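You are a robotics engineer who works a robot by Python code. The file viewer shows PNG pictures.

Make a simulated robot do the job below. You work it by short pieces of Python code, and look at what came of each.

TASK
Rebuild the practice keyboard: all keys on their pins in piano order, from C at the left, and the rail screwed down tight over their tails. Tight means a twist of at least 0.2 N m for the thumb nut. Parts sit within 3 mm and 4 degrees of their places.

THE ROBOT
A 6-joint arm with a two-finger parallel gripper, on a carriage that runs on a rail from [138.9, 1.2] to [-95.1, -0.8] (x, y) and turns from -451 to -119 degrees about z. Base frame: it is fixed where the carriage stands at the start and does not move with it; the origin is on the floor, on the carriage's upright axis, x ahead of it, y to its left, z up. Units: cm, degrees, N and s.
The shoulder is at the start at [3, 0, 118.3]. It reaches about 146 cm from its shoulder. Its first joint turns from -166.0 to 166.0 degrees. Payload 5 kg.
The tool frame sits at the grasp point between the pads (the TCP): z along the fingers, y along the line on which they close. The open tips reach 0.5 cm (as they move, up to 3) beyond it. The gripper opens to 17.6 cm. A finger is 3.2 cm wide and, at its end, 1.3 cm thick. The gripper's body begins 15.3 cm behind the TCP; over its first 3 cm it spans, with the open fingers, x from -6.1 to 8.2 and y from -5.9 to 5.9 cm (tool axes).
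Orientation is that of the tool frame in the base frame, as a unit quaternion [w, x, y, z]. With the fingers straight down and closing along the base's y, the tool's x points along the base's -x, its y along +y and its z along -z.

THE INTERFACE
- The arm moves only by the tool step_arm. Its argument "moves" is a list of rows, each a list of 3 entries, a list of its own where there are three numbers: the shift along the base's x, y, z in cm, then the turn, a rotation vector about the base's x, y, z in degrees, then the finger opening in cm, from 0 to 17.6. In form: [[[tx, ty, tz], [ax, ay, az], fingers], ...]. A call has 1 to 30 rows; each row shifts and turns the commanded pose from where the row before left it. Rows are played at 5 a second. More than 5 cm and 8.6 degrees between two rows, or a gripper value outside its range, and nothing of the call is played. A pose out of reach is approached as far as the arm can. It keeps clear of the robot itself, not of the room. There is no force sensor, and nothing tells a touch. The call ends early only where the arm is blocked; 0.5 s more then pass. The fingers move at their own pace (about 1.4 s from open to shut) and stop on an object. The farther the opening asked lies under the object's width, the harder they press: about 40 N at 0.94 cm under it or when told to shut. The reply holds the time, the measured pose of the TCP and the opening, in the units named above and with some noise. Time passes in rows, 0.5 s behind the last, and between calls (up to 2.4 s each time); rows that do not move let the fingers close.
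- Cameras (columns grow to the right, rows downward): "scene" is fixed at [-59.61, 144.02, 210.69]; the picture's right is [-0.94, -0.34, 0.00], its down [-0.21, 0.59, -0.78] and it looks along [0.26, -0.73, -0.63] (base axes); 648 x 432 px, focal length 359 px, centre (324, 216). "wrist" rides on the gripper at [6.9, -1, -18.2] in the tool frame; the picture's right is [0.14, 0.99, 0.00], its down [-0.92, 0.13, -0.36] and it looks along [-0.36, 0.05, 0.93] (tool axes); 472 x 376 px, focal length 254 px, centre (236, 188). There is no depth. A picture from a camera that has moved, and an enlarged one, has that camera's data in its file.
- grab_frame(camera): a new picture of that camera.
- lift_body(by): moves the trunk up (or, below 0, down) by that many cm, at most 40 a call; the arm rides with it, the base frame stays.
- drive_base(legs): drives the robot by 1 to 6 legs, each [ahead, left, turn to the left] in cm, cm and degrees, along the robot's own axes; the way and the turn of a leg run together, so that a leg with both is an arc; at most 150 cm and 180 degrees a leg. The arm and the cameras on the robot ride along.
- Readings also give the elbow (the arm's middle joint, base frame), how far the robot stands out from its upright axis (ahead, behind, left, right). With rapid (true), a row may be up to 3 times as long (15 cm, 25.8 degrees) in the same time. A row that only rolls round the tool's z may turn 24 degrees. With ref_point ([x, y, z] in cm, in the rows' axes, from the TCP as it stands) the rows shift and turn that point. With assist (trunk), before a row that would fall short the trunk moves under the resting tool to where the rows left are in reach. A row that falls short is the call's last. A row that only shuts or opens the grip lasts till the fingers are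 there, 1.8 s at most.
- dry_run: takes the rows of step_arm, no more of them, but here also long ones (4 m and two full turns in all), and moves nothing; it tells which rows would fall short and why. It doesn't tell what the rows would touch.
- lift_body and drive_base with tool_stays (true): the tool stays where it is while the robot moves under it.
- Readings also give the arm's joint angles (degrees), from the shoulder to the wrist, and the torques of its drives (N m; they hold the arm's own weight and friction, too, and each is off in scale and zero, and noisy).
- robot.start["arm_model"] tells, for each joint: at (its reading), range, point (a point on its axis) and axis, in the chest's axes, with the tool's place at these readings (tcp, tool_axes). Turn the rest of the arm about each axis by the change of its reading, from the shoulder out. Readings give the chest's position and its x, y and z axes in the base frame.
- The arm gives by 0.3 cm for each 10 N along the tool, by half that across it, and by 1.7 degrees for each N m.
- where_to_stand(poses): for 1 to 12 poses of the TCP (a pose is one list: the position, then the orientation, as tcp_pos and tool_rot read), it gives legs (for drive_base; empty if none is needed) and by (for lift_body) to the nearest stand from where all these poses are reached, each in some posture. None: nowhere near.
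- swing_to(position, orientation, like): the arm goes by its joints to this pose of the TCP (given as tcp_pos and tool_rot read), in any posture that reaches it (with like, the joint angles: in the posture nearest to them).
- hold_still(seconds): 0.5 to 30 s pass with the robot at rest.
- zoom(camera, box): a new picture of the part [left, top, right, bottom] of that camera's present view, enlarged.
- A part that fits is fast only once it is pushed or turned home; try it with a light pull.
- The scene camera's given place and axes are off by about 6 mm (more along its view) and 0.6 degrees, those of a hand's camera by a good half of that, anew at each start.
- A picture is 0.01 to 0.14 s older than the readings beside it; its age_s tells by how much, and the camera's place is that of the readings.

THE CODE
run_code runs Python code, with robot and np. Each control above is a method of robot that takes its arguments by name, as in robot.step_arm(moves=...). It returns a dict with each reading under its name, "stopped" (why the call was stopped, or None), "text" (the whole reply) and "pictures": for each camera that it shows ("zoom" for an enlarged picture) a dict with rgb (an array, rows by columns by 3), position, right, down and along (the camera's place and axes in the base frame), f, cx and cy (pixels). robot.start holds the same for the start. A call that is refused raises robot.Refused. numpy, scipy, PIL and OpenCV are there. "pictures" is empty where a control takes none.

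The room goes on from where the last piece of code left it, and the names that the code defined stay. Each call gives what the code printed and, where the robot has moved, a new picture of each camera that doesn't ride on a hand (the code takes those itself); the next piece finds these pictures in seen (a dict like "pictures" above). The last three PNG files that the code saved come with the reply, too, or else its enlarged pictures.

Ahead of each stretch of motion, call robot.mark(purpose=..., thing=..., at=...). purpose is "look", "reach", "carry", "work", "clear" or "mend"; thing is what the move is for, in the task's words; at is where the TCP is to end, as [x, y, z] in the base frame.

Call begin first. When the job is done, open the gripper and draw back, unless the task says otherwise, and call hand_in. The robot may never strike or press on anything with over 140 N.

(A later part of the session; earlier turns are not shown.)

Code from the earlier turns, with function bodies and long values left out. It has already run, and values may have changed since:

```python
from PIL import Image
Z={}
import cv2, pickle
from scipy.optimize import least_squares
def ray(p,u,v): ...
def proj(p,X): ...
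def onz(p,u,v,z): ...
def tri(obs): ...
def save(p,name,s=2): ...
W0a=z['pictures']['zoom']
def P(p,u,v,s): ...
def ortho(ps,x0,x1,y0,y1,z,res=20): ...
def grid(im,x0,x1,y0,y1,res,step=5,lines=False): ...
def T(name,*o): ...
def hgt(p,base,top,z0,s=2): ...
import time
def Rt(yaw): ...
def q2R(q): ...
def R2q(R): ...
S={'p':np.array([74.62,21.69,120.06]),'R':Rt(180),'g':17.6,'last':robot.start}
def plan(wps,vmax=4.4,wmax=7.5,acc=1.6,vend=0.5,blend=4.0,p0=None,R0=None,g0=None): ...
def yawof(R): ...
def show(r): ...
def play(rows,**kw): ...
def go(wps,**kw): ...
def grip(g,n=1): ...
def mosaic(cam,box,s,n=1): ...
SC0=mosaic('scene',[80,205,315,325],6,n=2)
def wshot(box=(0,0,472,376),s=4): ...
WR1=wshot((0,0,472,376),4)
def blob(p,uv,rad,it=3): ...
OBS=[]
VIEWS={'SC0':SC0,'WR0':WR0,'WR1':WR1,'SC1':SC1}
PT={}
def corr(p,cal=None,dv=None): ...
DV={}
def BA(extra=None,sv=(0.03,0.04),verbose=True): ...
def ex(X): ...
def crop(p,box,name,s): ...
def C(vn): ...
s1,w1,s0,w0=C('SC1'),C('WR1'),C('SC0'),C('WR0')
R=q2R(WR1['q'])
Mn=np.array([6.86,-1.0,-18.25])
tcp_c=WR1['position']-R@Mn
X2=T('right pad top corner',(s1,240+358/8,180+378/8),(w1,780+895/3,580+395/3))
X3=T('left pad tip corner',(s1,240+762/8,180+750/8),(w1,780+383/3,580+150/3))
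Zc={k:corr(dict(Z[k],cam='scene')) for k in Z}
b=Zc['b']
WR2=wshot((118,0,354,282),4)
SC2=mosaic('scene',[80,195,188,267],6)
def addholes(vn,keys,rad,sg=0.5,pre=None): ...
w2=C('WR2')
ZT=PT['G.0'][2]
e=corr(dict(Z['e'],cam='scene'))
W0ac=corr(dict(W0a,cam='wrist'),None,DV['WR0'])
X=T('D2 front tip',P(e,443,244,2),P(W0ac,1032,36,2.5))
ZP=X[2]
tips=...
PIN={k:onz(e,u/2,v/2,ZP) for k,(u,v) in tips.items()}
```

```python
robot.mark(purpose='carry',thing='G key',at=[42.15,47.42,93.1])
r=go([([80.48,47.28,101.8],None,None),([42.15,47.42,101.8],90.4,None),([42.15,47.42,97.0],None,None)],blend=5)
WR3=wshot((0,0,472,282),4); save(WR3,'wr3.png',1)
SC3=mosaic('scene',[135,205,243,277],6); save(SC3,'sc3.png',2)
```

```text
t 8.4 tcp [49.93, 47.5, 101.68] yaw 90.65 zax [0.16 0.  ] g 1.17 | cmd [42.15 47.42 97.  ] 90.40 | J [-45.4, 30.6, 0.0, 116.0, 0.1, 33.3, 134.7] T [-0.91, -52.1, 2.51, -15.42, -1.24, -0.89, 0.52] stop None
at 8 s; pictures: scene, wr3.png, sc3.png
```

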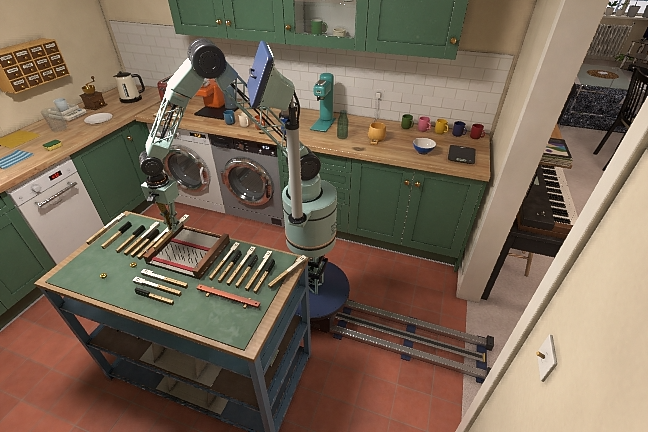

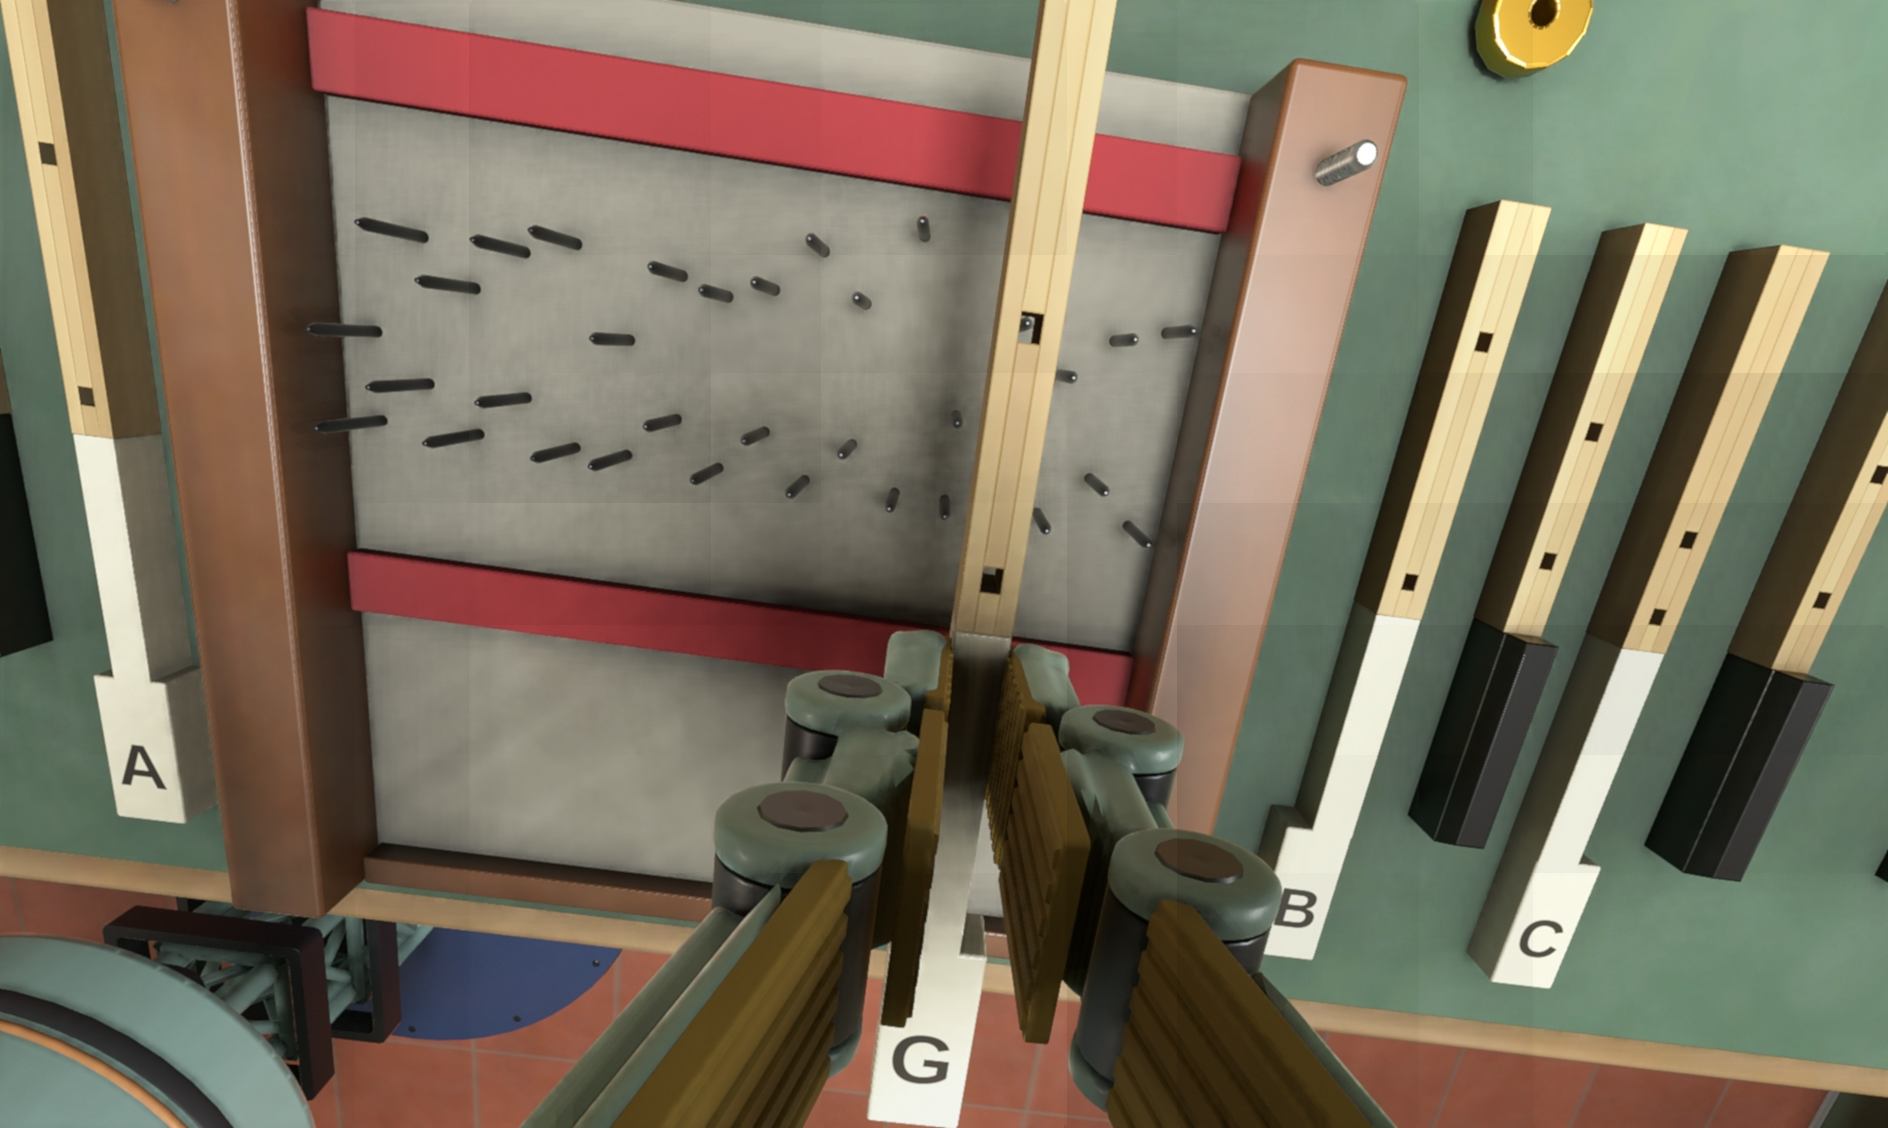

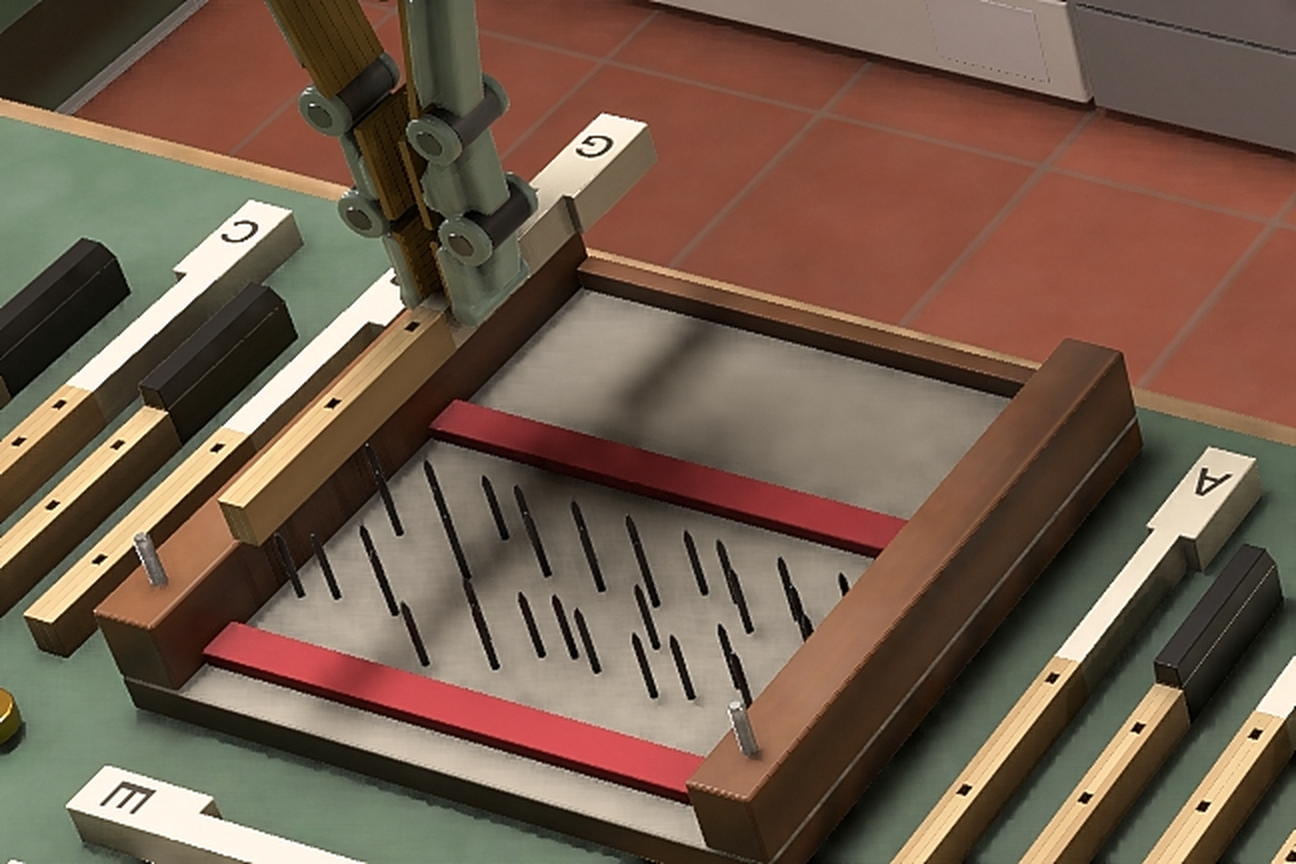

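```python
print(r['text'])
rows=plan([([42.15,47.42,101.8],90.4,None),([42.15,47.42,97.0],None,None)],p0=np.array([49.93,47.42,101.8]))
print(robot.dry_run(moves=rows)['text'])
print(r.keys())
```

```text
time_s: 8.4
tcp_pos: [49.93, 47.5, 101.68]
tool_rot: [0.001, 0.703, 0.711, 0.001]
gripper_width: 1.17
joint angles: [-45.4, 30.6, 0.0, 116.0, 0.1, 33.3, 134.7]
joint torques: [-0.91, -52.1, 2.51, -15.42, -1.24, -0.89, 0.52]
elbow: [29.05, 26.13, 172.14]
out of reach, approached as far as the arm can: row 11 (row 11: the arm would meet the robot's body; short by 2.0 cm and 0.0 degrees)
joints allow a turn about the tool's z of: [30.0, -300.0]
trunk travel left (down, up): [-15.0, 20.0]
robot x, y, heading: [-0.13, 0.48, 0.1]
stands out: [162.0, 118.3, 56.4, 24.7]
chest position: [0.01, -0.0, 118.23]
chest axes: [[1.0, -0.0002, -0.0002], [0.0002, 1.0, 0.0], [0.0002, 0.0, 1.0]]
would fall short: row 1, 2, 3 (row 1: the arm would meet the robot's body; short by 1.1 cm and 0.0 degrees; the last pose is in reach with the trunk moved by 5.0 cm; with assist the robot looks for a place from which the rows are in reach)
dict_keys(['stopped', 'text', 'time_s', 'tcp_pos', 'tool_rot', 'gripper_width', 'joint angles', 'joint torques', 'elbow', 'out of reach, approached as far as the arm can', "joints allow a turn about the tool's z of", 'trunk travel left (down, up)', 'robot x, y, heading', 'stands out', 'chest position', 'chest axes', 'pictures'])
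at 8 s; pictures: scene
```

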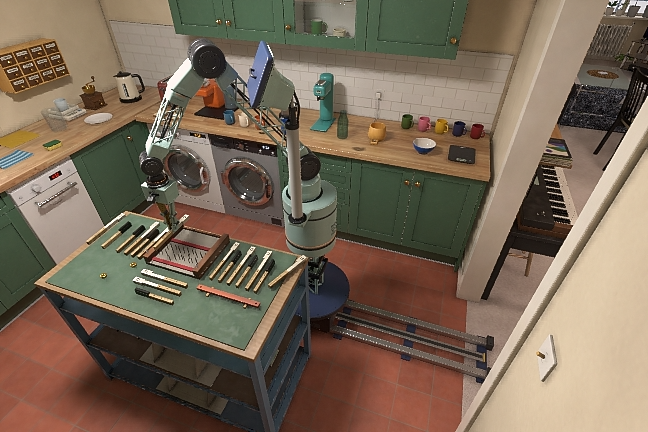

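```python
def pose(p,yaw): return [float(x) for x in p]+R2q(Rt(yaw))
print(robot.where_to_stand(poses=[pose(p,90.5) for p in [(42,47,93),(42,47,102),(32,47,93),(24,47,91),(24,47,102),(95.6,47,90),(95.6,47,102)]])['text'])
robot.mark(purpose='carry',thing='G key',at=[42.15,47.42,93.1])
r=robot.drive_base(legs=[[0,0,75]],tool_stays=True); print(r['text'])
```

```text
legs: [[15.32, 0.13, 0.0], [0.0, 0.0, 60.0]]
by: 0.0
time_s: 19.3
tcp_pos: [49.8, 47.78, 101.74]
tool_rot: [0.001, 0.702, 0.712, 0.0]
gripper_width: 1.17
joint angles: [32.7, 30.6, 0.0, 116.3, -0.2, 33.2, 132.0]
joint torques: [0.5, -49.91, 1.08, -17.45, -0.66, -0.54, -0.38]
elbow: [27.78, 27.74, 172.15]
trunk travel left (down, up): [-15.0, 20.0]
robot x, y, heading: [0.04, -0.18, 75.2]
stands out: [67.5, 44.0, 117.5, 159.7]
chest position: [-0.03, -0.0, 118.23]
chest axes: [[0.2544, 0.9671, 0.0], [-0.9671, 0.2544, 0.0], [0.0, 0.0, 1.0]]
at 19 s; pictures: scene
```

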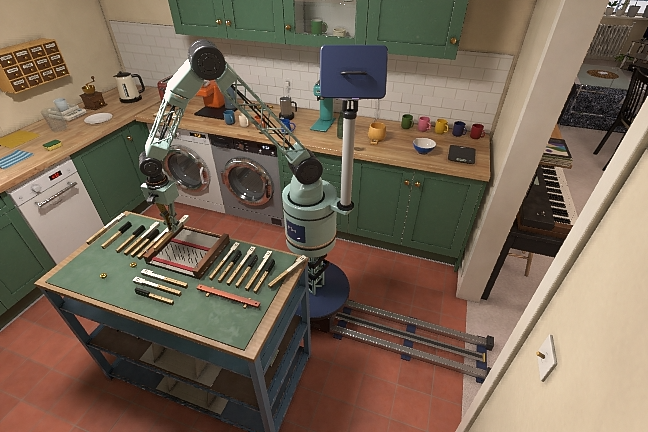

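```python
S['last']=r; S['p']=np.array(r['tcp_pos'])+[0.04,0.0,0.08]; S['R']=Rt(yawof(q2R(r['tool_rot']))-0.1)
VIEWS['WR3']=WR3
addholes('WR3',['A','B','k1','C2'],18)
BA(ex,sv=(0.08,0.08))
ZT=PT['G.0'][2]
w3=C('WR3');s0=C('SC0')
ORDER=['C1','C#1','D1','D#1','E1','F','F#','G','G#','A','A#','B','C2','C#2','D2','D#2','E2']
SP={'C':2.4,'D':3.9,'E':5.4,'F':3.15,'G':4.65,'A':6.15,'B':6.9}
x_init={'C1':32.44,'C#1':33.8,'D1':35.24,'D#1':36.63,'E1':38.04,'F':39.56,'F#':40.92,'G':42.22,'G#':43.46,'A':44.78,'A#':46.02,'B':47.44,'C2':48.96,'C#2':50.3,'D2':51.7,'D#2':53.1,'E2':54.52}
PXY={}
for k in ORDER:
    y0=50.28+(x_init[k]-32.4)*0.0085+(1.2 if '#' in k else 0); sp=3.8 if '#' in k else SP[k[0]]
    PXY[k,0]=np.array([x_init[k],y0]);PXY[k,1]=np.array([x_init[k]-sp*0.0085,y0+sp])
def pixrays(p,U,V):
    D=p['along']+((U+0.5-p['cx'])/p['f'])[...,None]*p['right']+((V+0.5-p['cy'])/p['f'])[...,None]*p['down']
    return D
def pin_sd(o,D,xy,zb,zt,r,lc):
    """signed miss distance (cm) of rays to a pin with an ellipsoid tip"""
    zs=np.r_[np.linspace(zb,zt-lc,40),zt-lc+lc*np.sin(np.linspace(0,np.pi/2,10))[1:]]
    rs=np.r_[np.full(40,r),r*np.cos(np.linspace(0,np.pi/2,10))[1:]]
    t=(zs[None,:]-o[2])/D[:,2:3]
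    dx=o[0]+D[:,0:1]*t-xy[0];dy=o[1]+D[:,1:2]*t-xy[1]
    return (np.hypot(dx,dy)-rs).min(1)
def pin_patch(p,xy,zb,zt,pad):
    a=proj(p,[*xy,zb]);b_=proj(p,[*xy,zt])
    lo=np.floor(np.minimum(a,b_)-pad).astype(int);hi=np.ceil(np.maximum(a,b_)+pad).astype(int)
    h,w=p['rgb'].shape[:2]
    if lo[0]<0 or lo[1]<0 or hi[0]>=w or hi[1]>=h: return None
    U,V=np.meshgrid(np.arange(lo[0],hi[0]),np.arange(lo[1],hi[1]));U=U.ravel();V=V.ravel()
    q=np.c_[U,V]-a;d=b_-a;t=np.clip(q@d/(d@d+1e-9),0,1);m=np.linalg.norm(q-t[:,None]*d,axis=1)<pad
    return U[m],V[m],p['rgb'][V[m],U[m]].astype(float).mean(1)
def fitpin(p,xy,geo,pad=13,free=False):
    pp=pin_patch(p,xy,geo[0],geo[1],pad)
    if pp is None: return None
    U,V,I=pp;D=pixrays(p,U,V);o=p['position'];px=abs(o[2]-geo[1])/p['f']
    def res(x):
        g=x[4:] if free else geo
        a=1/(1+np.exp(np.clip(pin_sd(o,D,x[:2],*g)/(0.7*px),-30,30)))
        return (x[2]*a+x[3]*(1-a)-I)/8
    x0=np.r_[xy,np.percentile(I,10),np.percentile(I,80)]
    if free: x0=np.r_[x0,geo]
    s=least_squares(res,x0,loss='soft_l1',x_scale=[.05,.05,10,10]+([.1,.1,.02,.1] if free else []),diff_step=None)
    return s.x,np.sqrt(np.mean(s.fun**2))*8
geo=[89.17,92.6,0.145,0.5]
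for k in [('C#1',1),('D1',1),('E1',0),('F',0),('F',1),('G',0),('D1',0)]:
    x,e_=fitpin(w3,PXY[k],geo,free=True);print(k,x.round(3),round(e_,1))
for k in PXY:
    x,e_=fitpin(w3,PXY[k],geo);print(k,x[:2].round(3),(x[:2]-PXY[k]).round(3),x[2:].round(0),round(e_,1))
```

```text
wrist [-0.316 -0.165 -0.178 -0.149 -0.241  0.208] [0.104 0.166 0.345 0.111 0.083 0.145]
scene [-0.398  0.     0.634 -0.013  0.099 -0.031] [0.441 0.431 0.643 0.151 0.139 0.123]
SC0 34 rms 0.03 max 0.11 
WR0 11 rms 0.04 max 0.10 [ 0.002 -0.012 -0.033 -0.019  0.026 -0.015]
WR1 14 rms 0.05 max 0.11 [ 0.01  -0.01   0.052 -0.019 -0.011  0.004]
SC1 13 rms 0.04 max 0.11 
WR2 6 rms 0.04 max 0.09 [ 0.037  0.067 -0.008  0.02  -0.005  0.011]
WR3 8 rms 0.07 max 0.18 [-0.06  -0.041 -0.006 -0.036  0.003 -0.014]
('C#1', 1) [ 28.007  55.75   40.569 140.32   76.482  81.181   0.204   0.724] 8.6
('D1', 1) [ 31.554  54.228  42.044 144.854  80.21   84.52    0.188   0.742] 7.9
('E1', 0) [ 36.93   49.9    37.222 136.489  85.41   89.184   0.165   0.704] 7.7
('F', 0) [ 38.306  49.774  38.249 128.636  84.31   88.12    0.168   0.497] 6.8
('F', 1) [ 37.599  53.352  45.683 143.619  81.981  86.083   0.182   0.701] 7.1
('G', 0) [ 41.266  49.709  41.519 115.612  83.633  87.488   0.173   0.498] 5.5
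('D1', 0) [ 32.105  49.352  33.914 136.217  81.414  85.649   0.182   0.935] 7.1
('C1', 0) [32.418 50.319] [-0.022  0.039] [38. 53.] 32.1
('C1', 1) [32.106 52.682] [-0.313  0.002] [40. 56.] 31.3
('C#1', 0) [34.022 51.561] [0.222 0.069] [ 37. 131.] 10.4
('C#1', 1) [34.019 55.363] [0.251 0.071] [ 39. 141.] 9.8
('D1', 0) [35.417 50.375] [0.177 0.071] [ 33. 137.] 8.5
('D1', 1) [35.388 54.273] [0.181 0.069] [ 41. 146.] 9.1
('D#1', 0) [36.786 51.583] [0.156 0.067] [ 39. 141.] 8.2
('D#1', 1) [36.755 55.385] [0.158 0.069] [ 40. 151.] 8.5
('E1', 0) [38.212 50.4  ] [0.172 0.072] [ 36. 137.] 8.4
('E1', 1) [38.16  55.793] [0.166 0.065] [ 44. 145.] 9.3
('F', 0) [39.716 50.415] [0.156 0.074] [ 38. 129.] 7.5
('F', 1) [39.687 53.557] [0.154 0.066] [ 44. 145.] 8.2
('F#', 0) [41.109 51.62 ] [0.189 0.068] [ 42. 128.] 8.8
('F#', 1) [41.078 55.41 ] [0.19  0.058] [ 47. 148.] 11.5
('G', 0) [42.389 50.437] [0.169 0.074] [ 41. 116.] 6.1
('G', 1) [42.349 55.07 ] [0.169 0.057] [ 53. 136.] 8.4
('G#', 0) [43.654 51.642] [0.194 0.068] [ 49. 114.] 6.2
('G#', 1) [43.618 55.428] [0.19  0.054] [ 58. 135.] 11.2
('A', 0) [44.93  50.457] [0.15  0.072] [ 46. 102.] 7.6
('A', 1) [44.878 56.583] [0.15  0.048] [ 62. 139.] 12.1
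('A#', 0) [46.191 51.658] [0.171 0.063] [ 58. 113.] 10.2
('A#', 1) [46.158 55.443] [0.17  0.047] [ 68. 141.] 13.8
('B', 0) [47.608 50.482] [0.168 0.074] [45. 99.] 10.5
('B', 1) [47.553 57.358] [0.171 0.05 ] [ 59. 131.] 13.5
('C2', 0) [49.09  50.512] [0.13  0.091] [37. 73.] 5.9
('C2', 1) [49.052 52.882] [0.112 0.061] [53. 76.] 9.0
('C#2', 0) [50.556 51.264] [ 0.256 -0.368] [153. 164.] 9.1
('C#2', 1) [50.602 55.536] [0.334 0.104] [ 65. 188.] 36.1
('D2', 0) [51.863 50.502] [0.163 0.058] [ 53. 140.] 19.3
('D2', 1) [51.847 54.398] [0.18  0.054] [ 66. 166.] 24.9
('D#2', 0) [53.206 51.72 ] [0.106 0.064] [ 57. 131.] 13.0
('D#2', 1) [53.178 55.501] [0.11  0.045] [ 67. 146.] 12.0
('E2', 0) [54.654 50.515] [0.134 0.047] [ 51. 115.] 22.5
('E2', 1) [54.69  55.933] [0.216 0.065] [ 62. 128.] 20.3
at 19 s; pictures: none, as the robot has not moved
```

```python
slot={'C':1.4833,'D':1.4833,'E':1.4833,'F':1.5,'G':1.25,'A':1.25,'B':1.5}
LX={};x=0
for k in ORDER:
    w=1.3 if '#' in k else slot[k[0]];LX[k]=x+w/2;x+=w
print(x)
def local(k,i): return np.array([LX[k],(1.2+3.8*i) if '#' in k else SP[k[0]]*i])
good=[k for k in PXY if k[0] not in('C1','C#2','D2','E2','C2')]
FP={k:fitpin(w3,PXY[k]+[0.16,0.06],geo)[0][:2] for k in good}
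def fr(x,l):
    c,s=np.cos(np.radians(x[2])),np.sin(np.radians(x[2]));l=np.asarray(l);return np.stack([x[0]+c*l[...,0]-s*l[...,1],x[1]+s*l[...,0]+c*l[...,1]],-1)
s=least_squares(lambda x:np.concatenate([fr(x,local(*k))-FP[k] for k in good]),[31.9,50.3,0.5],loss='soft_l1',f_scale=0.02)
FR=s.x;print(FR)
for k in good: print(k,(fr(FR,local(*k))-FP[k]).round(3),end='; ')
PXY={(k,i):fr(FR,local(k,i)) for k in ORDER for i in(0,1)}
# G holes in the hand
w2=C('WR2')
def camframe(p,X): return np.c_[p['right'],p['down'],p['along']].T@(X-p['position'])
def world(p,x): return p['position']+np.c_[p['right'],p['down'],p['along']]@x
print()
for i in(0,1):
    uv=blob(w2,proj(w2,PT[f'G.{i}']),26)[0];X=onz(w2,*uv,ZT);hc=camframe(w2,X)
    X3=world(w3,hc);print(X.round(3),'in WR3',X3.round(3),proj(w3,X3).round(1),'tcp off',(X3-[49.93,47.5,101.68]).round(3),(X-[80.44,47.275,90.73]).round(3))
print(PXY['G',0],PXY['G',1],ZT)
im=ortho([w3],28,60,44,64,X3[2],40);Image.fromarray(grid(im,28,60,44,64,40,2)).save('o.png')
```

```text
23.499800000000004
[31.90110526 50.34585231  0.44406349]
('C#1', 0) [0.009 0.002]; ('C#1', 1) [ 0.004 -0.002]; ('D1', 0) [ 0.009 -0.002]; ('D1', 1) [ 0.007 -0.   ]; ('D#1', 0) [0.022 0.001]; ('D#1', 1) [ 0.023 -0.001]; ('E1', 0) [-0.003 -0.005]; ('E1', 1) [0.007 0.002]; ('F', 0) [-0.015 -0.008]; ('F', 1) [-0.011 -0.001]; ('F#', 0) [-0.019 -0.003]; ('F#', 1) [-0.018  0.007]; ('G', 0) [-0.014 -0.01 ]; ('G', 1) [-0.01   0.007]; ('G#', 0) [-0.013 -0.006]; ('G#', 1) [-0.006  0.009]; ('A', 0) [-0.005 -0.01 ]; ('A', 1) [0.    0.014]; ('A#', 0) [-0.    -0.002]; ('A#', 1) [0.004 0.014]; ('B', 0) [-0.006 -0.014]; ('B', 1) [-0.005  0.009]; ('D#2', 0) [ 0.051 -0.008]; ('D#2', 1) [0.05 0.01]; 
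[80.641 50.217 89.254] in WR3 [ 50.044  50.479 100.237] [991.8 580.5] tcp off [ 0.114  2.979 -1.443] [ 0.201  2.942 -1.476]
[80.599 54.861 89.254] in WR3 [ 49.999  55.123 100.234] [1030.7  327.9] tcp off [ 0.069  7.623 -1.446] [ 0.159  7.586 -1.476]
[42.37569066 50.42703585] [42.3396518  55.07689619] 89.25413490932426
at 19 s; pictures: o.png
```

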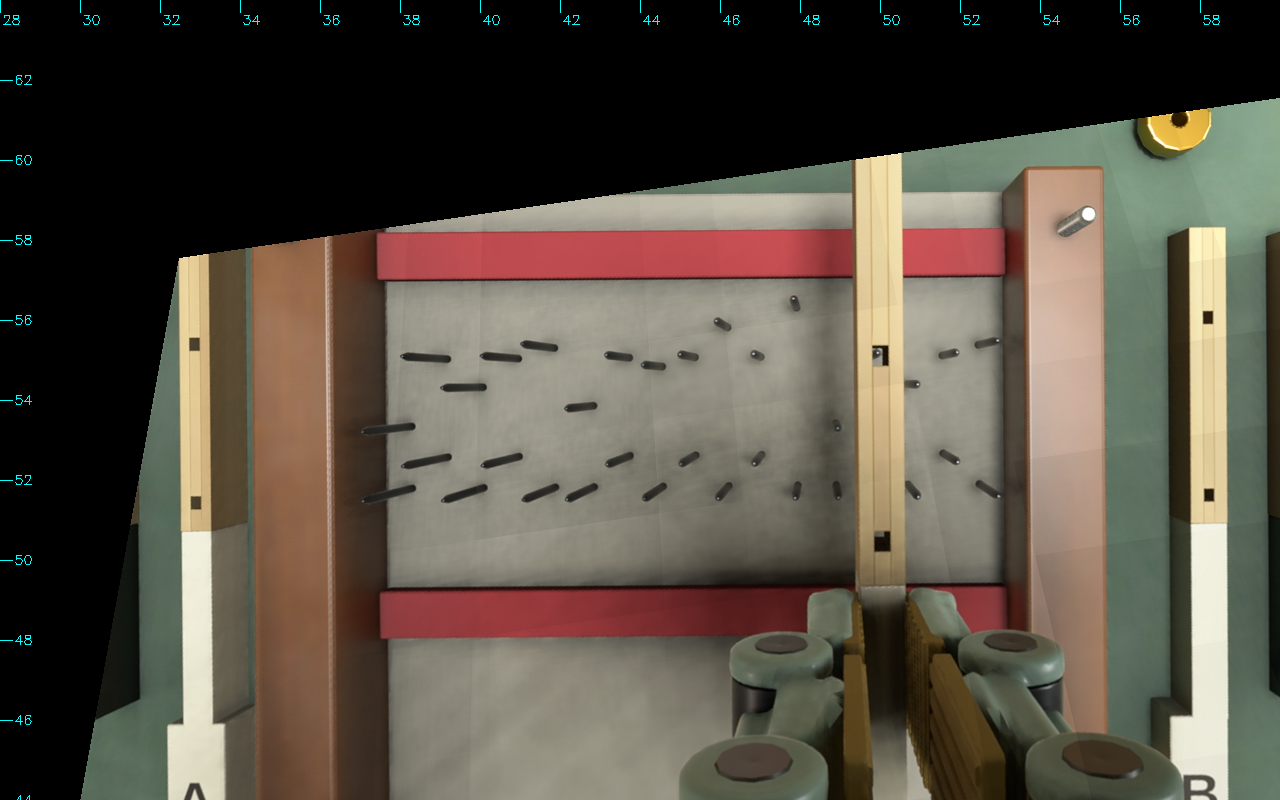

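```python
_play=play
def play(rows,check=True,**kw):
    if check and any(np.abs(r[0]).sum()+np.abs(r[1]).sum()>0 for r in rows):
        if len(rows)<=30: chk=rows
        else:
            k=int(np.ceil(len(rows)/30));chk=[]
            for i in range(0,len(rows),k):
                c=rows[i:i+k];chk.append([[float(x) for x in np.sum([r[0] for r in c],0)],[float(x) for x in np.sum([r[1] for r in c],0)],c[-1][2]])
        t=robot.dry_run(moves=chk)['text']
        if 'every row is in reach' not in t: raise RuntimeError(t)
    r=_play(rows,**kw)
    if 'out of reach' in r['text']: print(r['text']); raise RuntimeError('short')
    return r
r=go([([42.275,47.47,101.0],90.45,None),([42.275,47.47,96.8],None,None)],blend=4)
WR4=wshot((60,0,412,188),4); save(WR4,'wr4.png',1);VIEWS['WR4']=WR4
def locate(p,pins,zlo=None,sig=(0.1,0.1),pad=15):
    """refine the camera's pose on free pins; returns corrected camera"""
    c0=corr(p);data=[]
    for k in pins:
        pp=pin_patch(c0,PXY[k],geo[0] if zlo is None else zlo,geo[1],pad)
        if pp is None: continue
        U,V,I=pp;data.append((k,U,V,I,np.percentile(I,8),np.percentile(I,75)))
    px=abs(c0['position'][2]-geo[1])/c0['f']
    def res(x,soft):
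        c=corr(p,None,x);r=[x/np.array([sig[0]]*3+[sig[1]]*3)]
        for k,U,V,I,lo,hi in data:
            a=1/(1+np.exp(np.clip(pin_sd(c['position'],pixrays(c,U,V),PXY[k],*geo)/(soft*px),-30,30)))
            r.append((lo*a+hi*(1-a)-I)/max(hi-lo,20)*0.6)
        return np.concatenate(r)
    x=np.zeros(6)
    for soft in(2.5,0.8): x=least_squares(res,x,args=(soft,),loss='soft_l1',f_scale=1.0,x_scale=0.05,diff_step=None,max_nfev=15).x
    print('locate',len(data),'pins dv',x.round(3));return corr(p,None,x)
geo=[PT['G.0'][2]-0.03,92.66,0.145,0.5]
pins=[(k,i) for k in ORDER for i in(0,1) if k in('D1','D#1','E1','F','A','A#','B','C2','C#2','D2')]
t0=time.time();w4=locate(WR4,pins);print(time.time()-t0)
HC=[camframe(w2,onz(w2,*blob(w2,proj(w2,PT[f'G.{i}']),26)[0],ZT)) for i in(0,1)]
for i in(0,1):
    X=world(w4,HC[i]);print(X.round(3),'err',(PXY['G',i]-X[:2]).round(3),proj(w4,X).round(1),(X-r['tcp_pos']).round(3))
def overlay(p,name,box=None,s=1,extra=()):
    im=cv2.resize(p['rgb'],None,fx=s,fy=s,interpolation=cv2.INTER_CUBIC)
    for k in PXY:
        u,v=proj(p,[*PXY[k],geo[1]])*s;cv2.drawMarker(im,(int(u),int(v)),(255,0,0),cv2.MARKER_CROSS,7,1)
    for X in extra:
        u,v=proj(p,X)*s;cv2.drawMarker(im,(int(u),int(v)),(0,255,255),cv2.MARKER_CROSS,9,1)
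    Image.fromarray(im).save(name)
overlay(w4,'wr4.png',extra=[world(w4,h) for h in HC])
```

```text
t 20.9 tcp [42.08, 47.47, 96.59] yaw 90.81 zax [ 0.   -0.16] g 1.17 | cmd [42.28 47.47 96.8 ] 90.45 | J [28.0, 31.6, 0.0, 124.8, -0.3, 23.6, 136.7] T [0.02, -50.84, 2.91, -13.17, -0.46, -0.44, -0.24] stop None
locate 20 pins dv [ 0.145  0.089  0.171 -0.091  0.06   0.072]
10.728027582168579
[42.277 50.457 95.14 ] err [ 0.099 -0.03 ] [751.8 580.5] [ 0.197  2.987 -1.45 ]
[42.215 55.1   95.117] err [ 0.125 -0.024] [790.7 327.9] [ 0.135  7.63  -1.473]
at 21 s; pictures: scene, wr4.png
```

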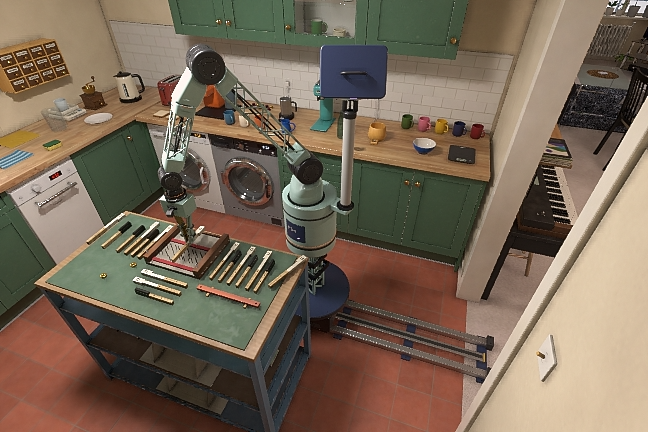

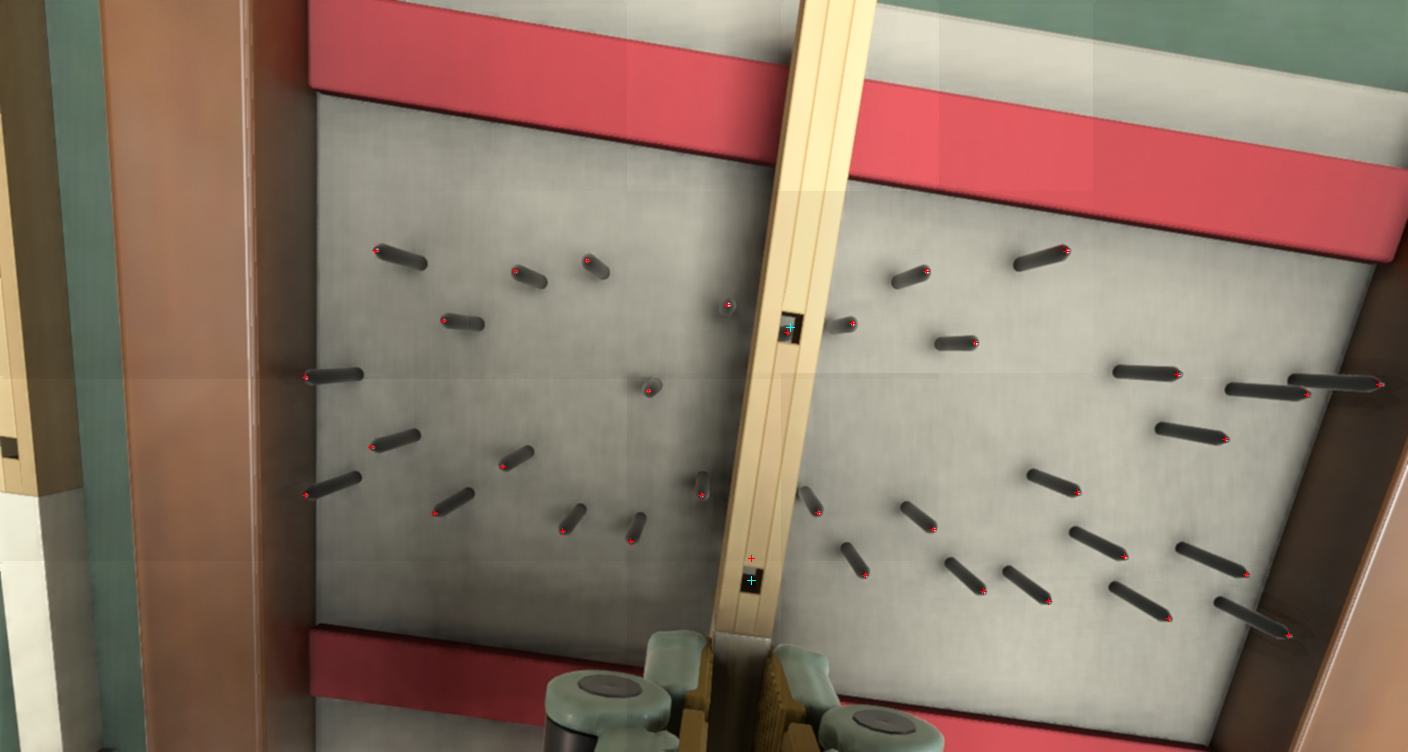

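```python
p=S['p']+[0.085,-0.03,0];y=yawof(S['R'])-0.35
rows=[[[0.085,-0.03,-0.15],[0,0,-0.35],S['g']]]+[[[0,0,dz],[0,0,0],S['g']] for dz in(-0.2,-0.3,-0.35,-0.35,-0.35)]
r=play(rows)
WR5=wshot((60,0,412,188),4);VIEWS['WR5']=WR5
w5=locate(WR5,pins)
for i in(0,1):
    X=world(w5,HC[i]);print(X.round(3),'err',(PXY['G',i]-X[:2]).round(3),proj(w5,X).round(1),(X-r['tcp_pos']).round(3))
overlay(w5,'wr5.png',extra=[world(w5,h) for h in HC])
SC5=mosaic('scene',[135,205,243,277],6); save(SC5,'sc5.png',2)
```

```text
t 22.4 tcp [42.22, 47.37, 95.15] yaw 90.32 zax [ 0.08 -0.08] g 1.17 | cmd [42.36 47.44 95.1 ] 90.10 | J [28.2, 32.9, 0.0, 125.2, -0.3, 22.0, 137.0] T [1.63, -51.14, 0.46, -12.8, -0.51, -0.47, -0.44] stop None
locate 20 pins dv [-0.05   0.041  0.167 -0.044  0.131  0.007]
[42.424 50.375 93.645] err [-0.048  0.052] [751.8 580.5] [ 0.204  3.005 -1.505]
[42.402 55.019 93.622] err [-0.062  0.058] [790.7 327.9] [ 0.182  7.649 -1.528]
at 22 s; pictures: scene, wr5.png, sc5.png
```

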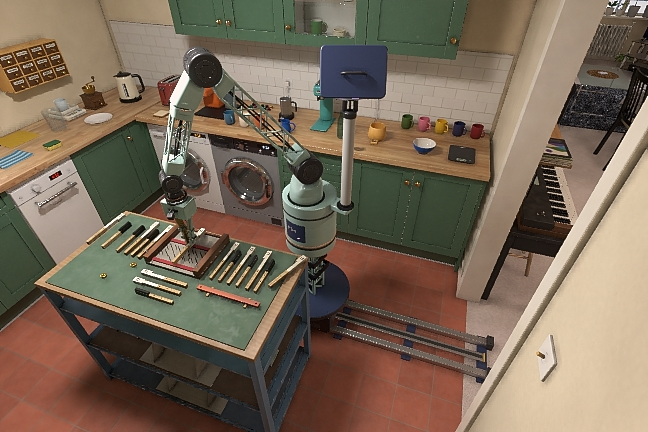

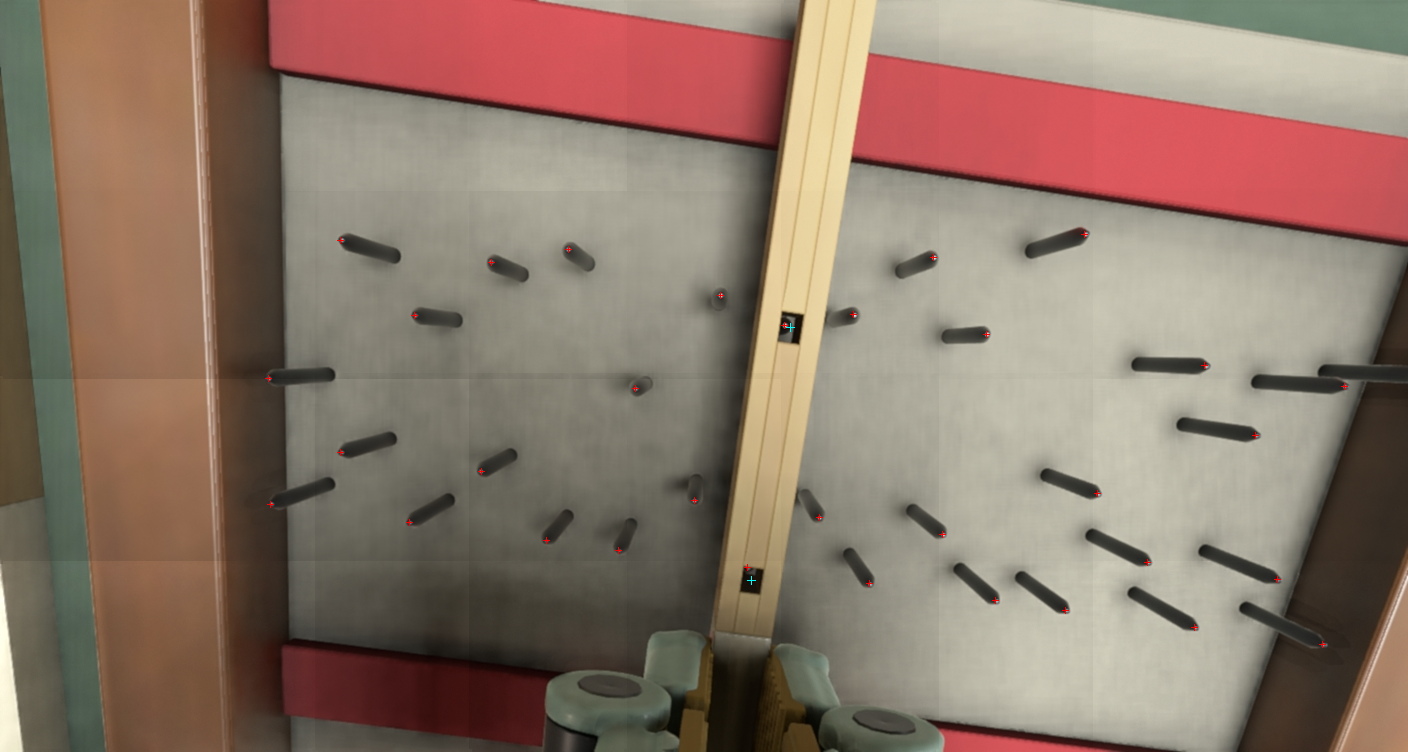

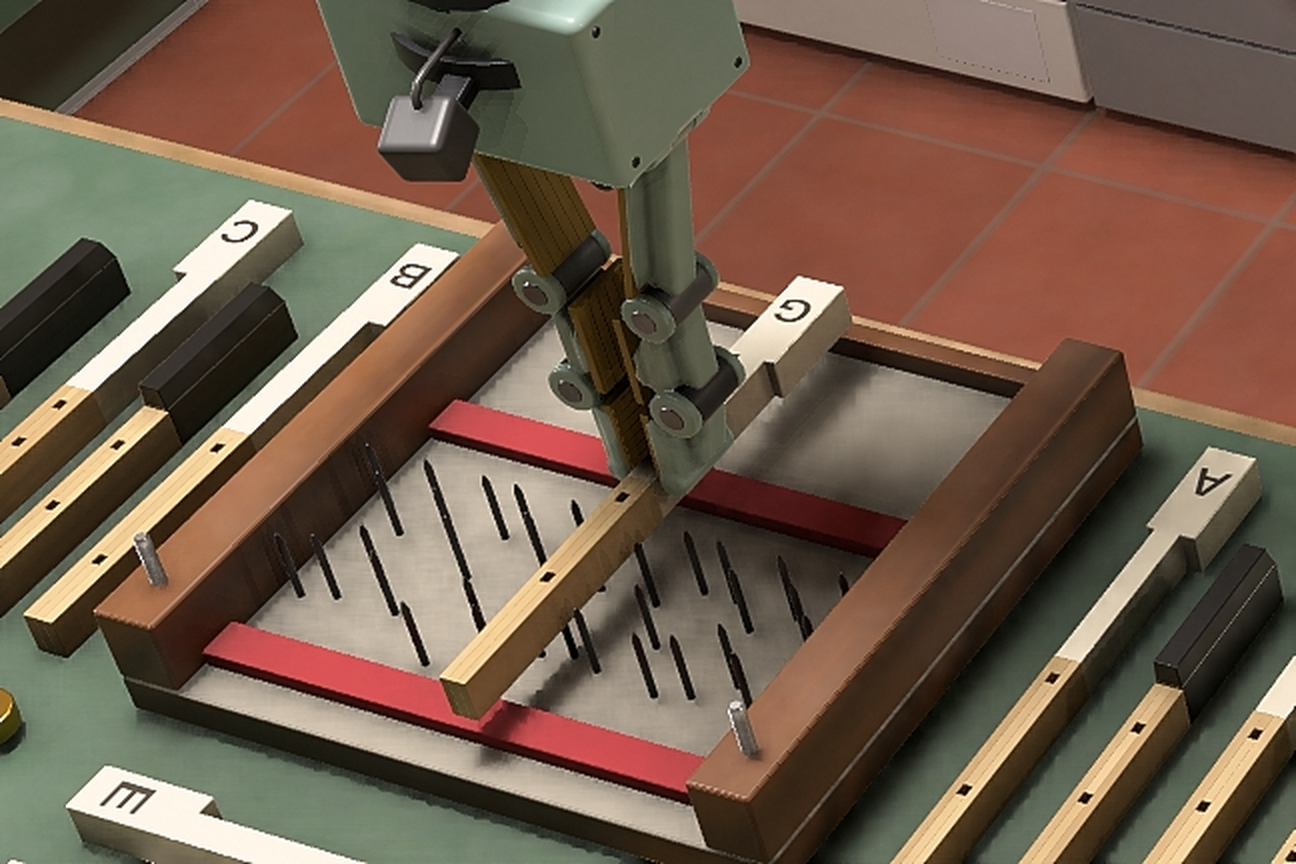

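```python
r=go([(S['p']+[-0.04,0.05,-1.97],None,None)],vmax=0.6,acc=0.3,vend=0.3)
robot.mark(purpose='clear',thing='G key',at=[42.3,47.5,98])
r=grip(2.6)
WR6=wshot((60,0,412,282),4);VIEWS['WR6']=WR6
w6=locate(WR6,[k for k in pins if k[0] not in('D2',)])
overlay(w6,'wr6.png',extra=[world(w6,h) for h in HC])
for i in(0,1):
    X=world(w6,HC[i]);print(X.round(3),'err',(PXY['G',i]-X[:2]).round(3),proj(w6,X).round(1),(X-r['tcp_pos']).round(3))
SC6=mosaic('scene',[135,205,243,277],6); save(SC6,'sc6.png',2)
```

```text
t 23.7 tcp [42.29, 47.46, 93.54] yaw 90.32 zax [ 0.08 -0.08] g 1.17 | cmd [42.32 47.49 93.13] 90.10 | J [28.1, 34.4, 0.0, 125.4, -0.2, 20.3, 137.1] T [1.04, -41.47, 1.2, -9.78, -0.6, -0.57, -0.37] stop None
t 24.5 tcp [42.08, 47.48, 93.04] yaw 90.32 zax [ 0.16 -0.16] g 2.56 | cmd [42.32 47.49 93.13] 90.10 | J [28.1, 34.7, 0.0, 125.5, -0.3, 19.7, 137.2] T [0.96, -48.58, 0.36, -12.83, -0.46, -0.37, -0.39] stop None
locate 18 pins dv [ 0.102 -0.069  0.156 -0.007 -0.009 -0.023]
[42.376 50.537 91.585] err [-0.001 -0.11 ] [751.8 580.5] [ 0.296  3.057 -1.455]
[42.355 55.181 91.564] err [-0.016 -0.104] [790.7 327.9] [ 0.275  7.701 -1.476]
at 25 s; pictures: scene, wr6.png, sc6.png
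```

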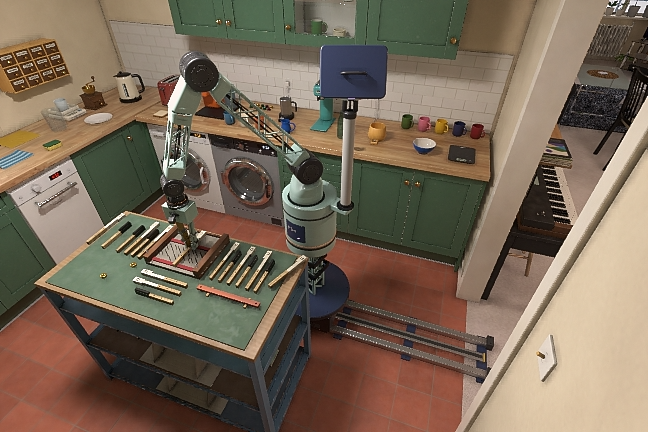

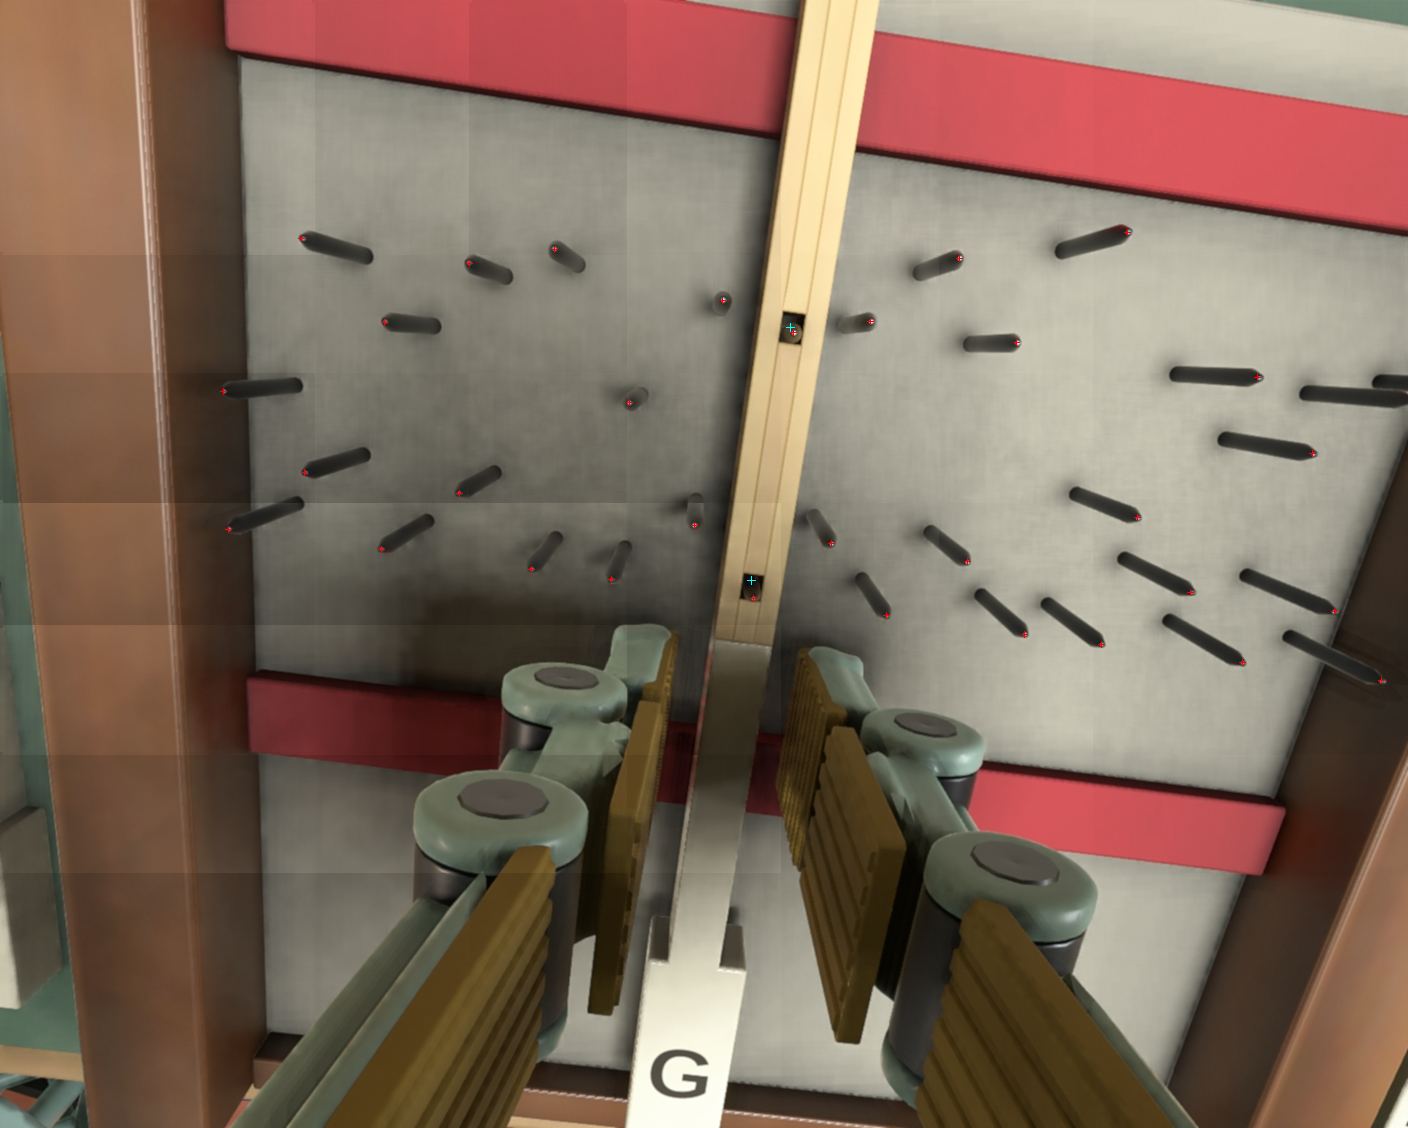

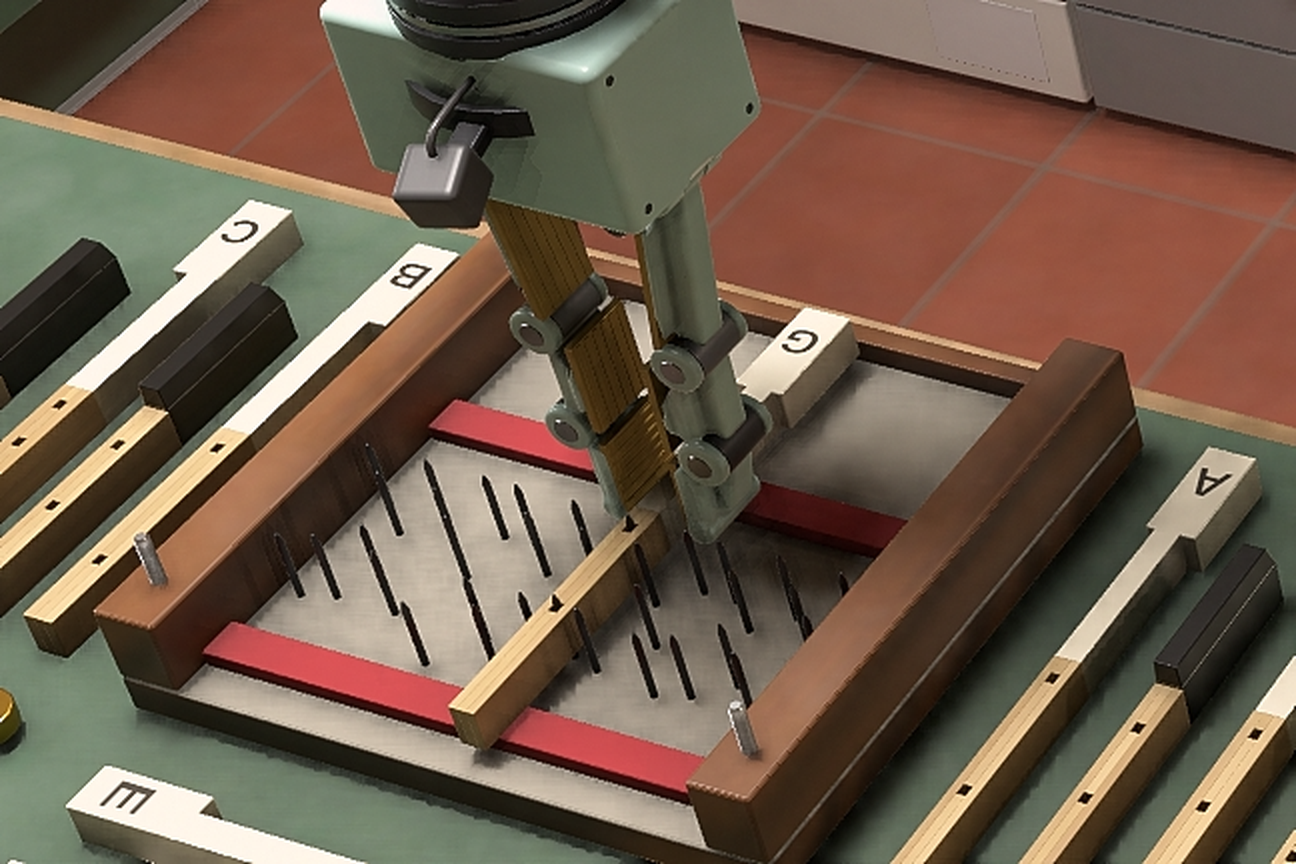

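```python
VIEWS['SC6']=SC6;s6=C('SC6')
crop(SC6,(200,280,320,390),'c1.png',10)
crop(SC0,(750,390,870,490),'c2.png',10)
crop(WR6,(600,540,900,1100),'c3.png',2)
```

```text
at 25 s; pictures: c1.png, c2.png, c3.png
```

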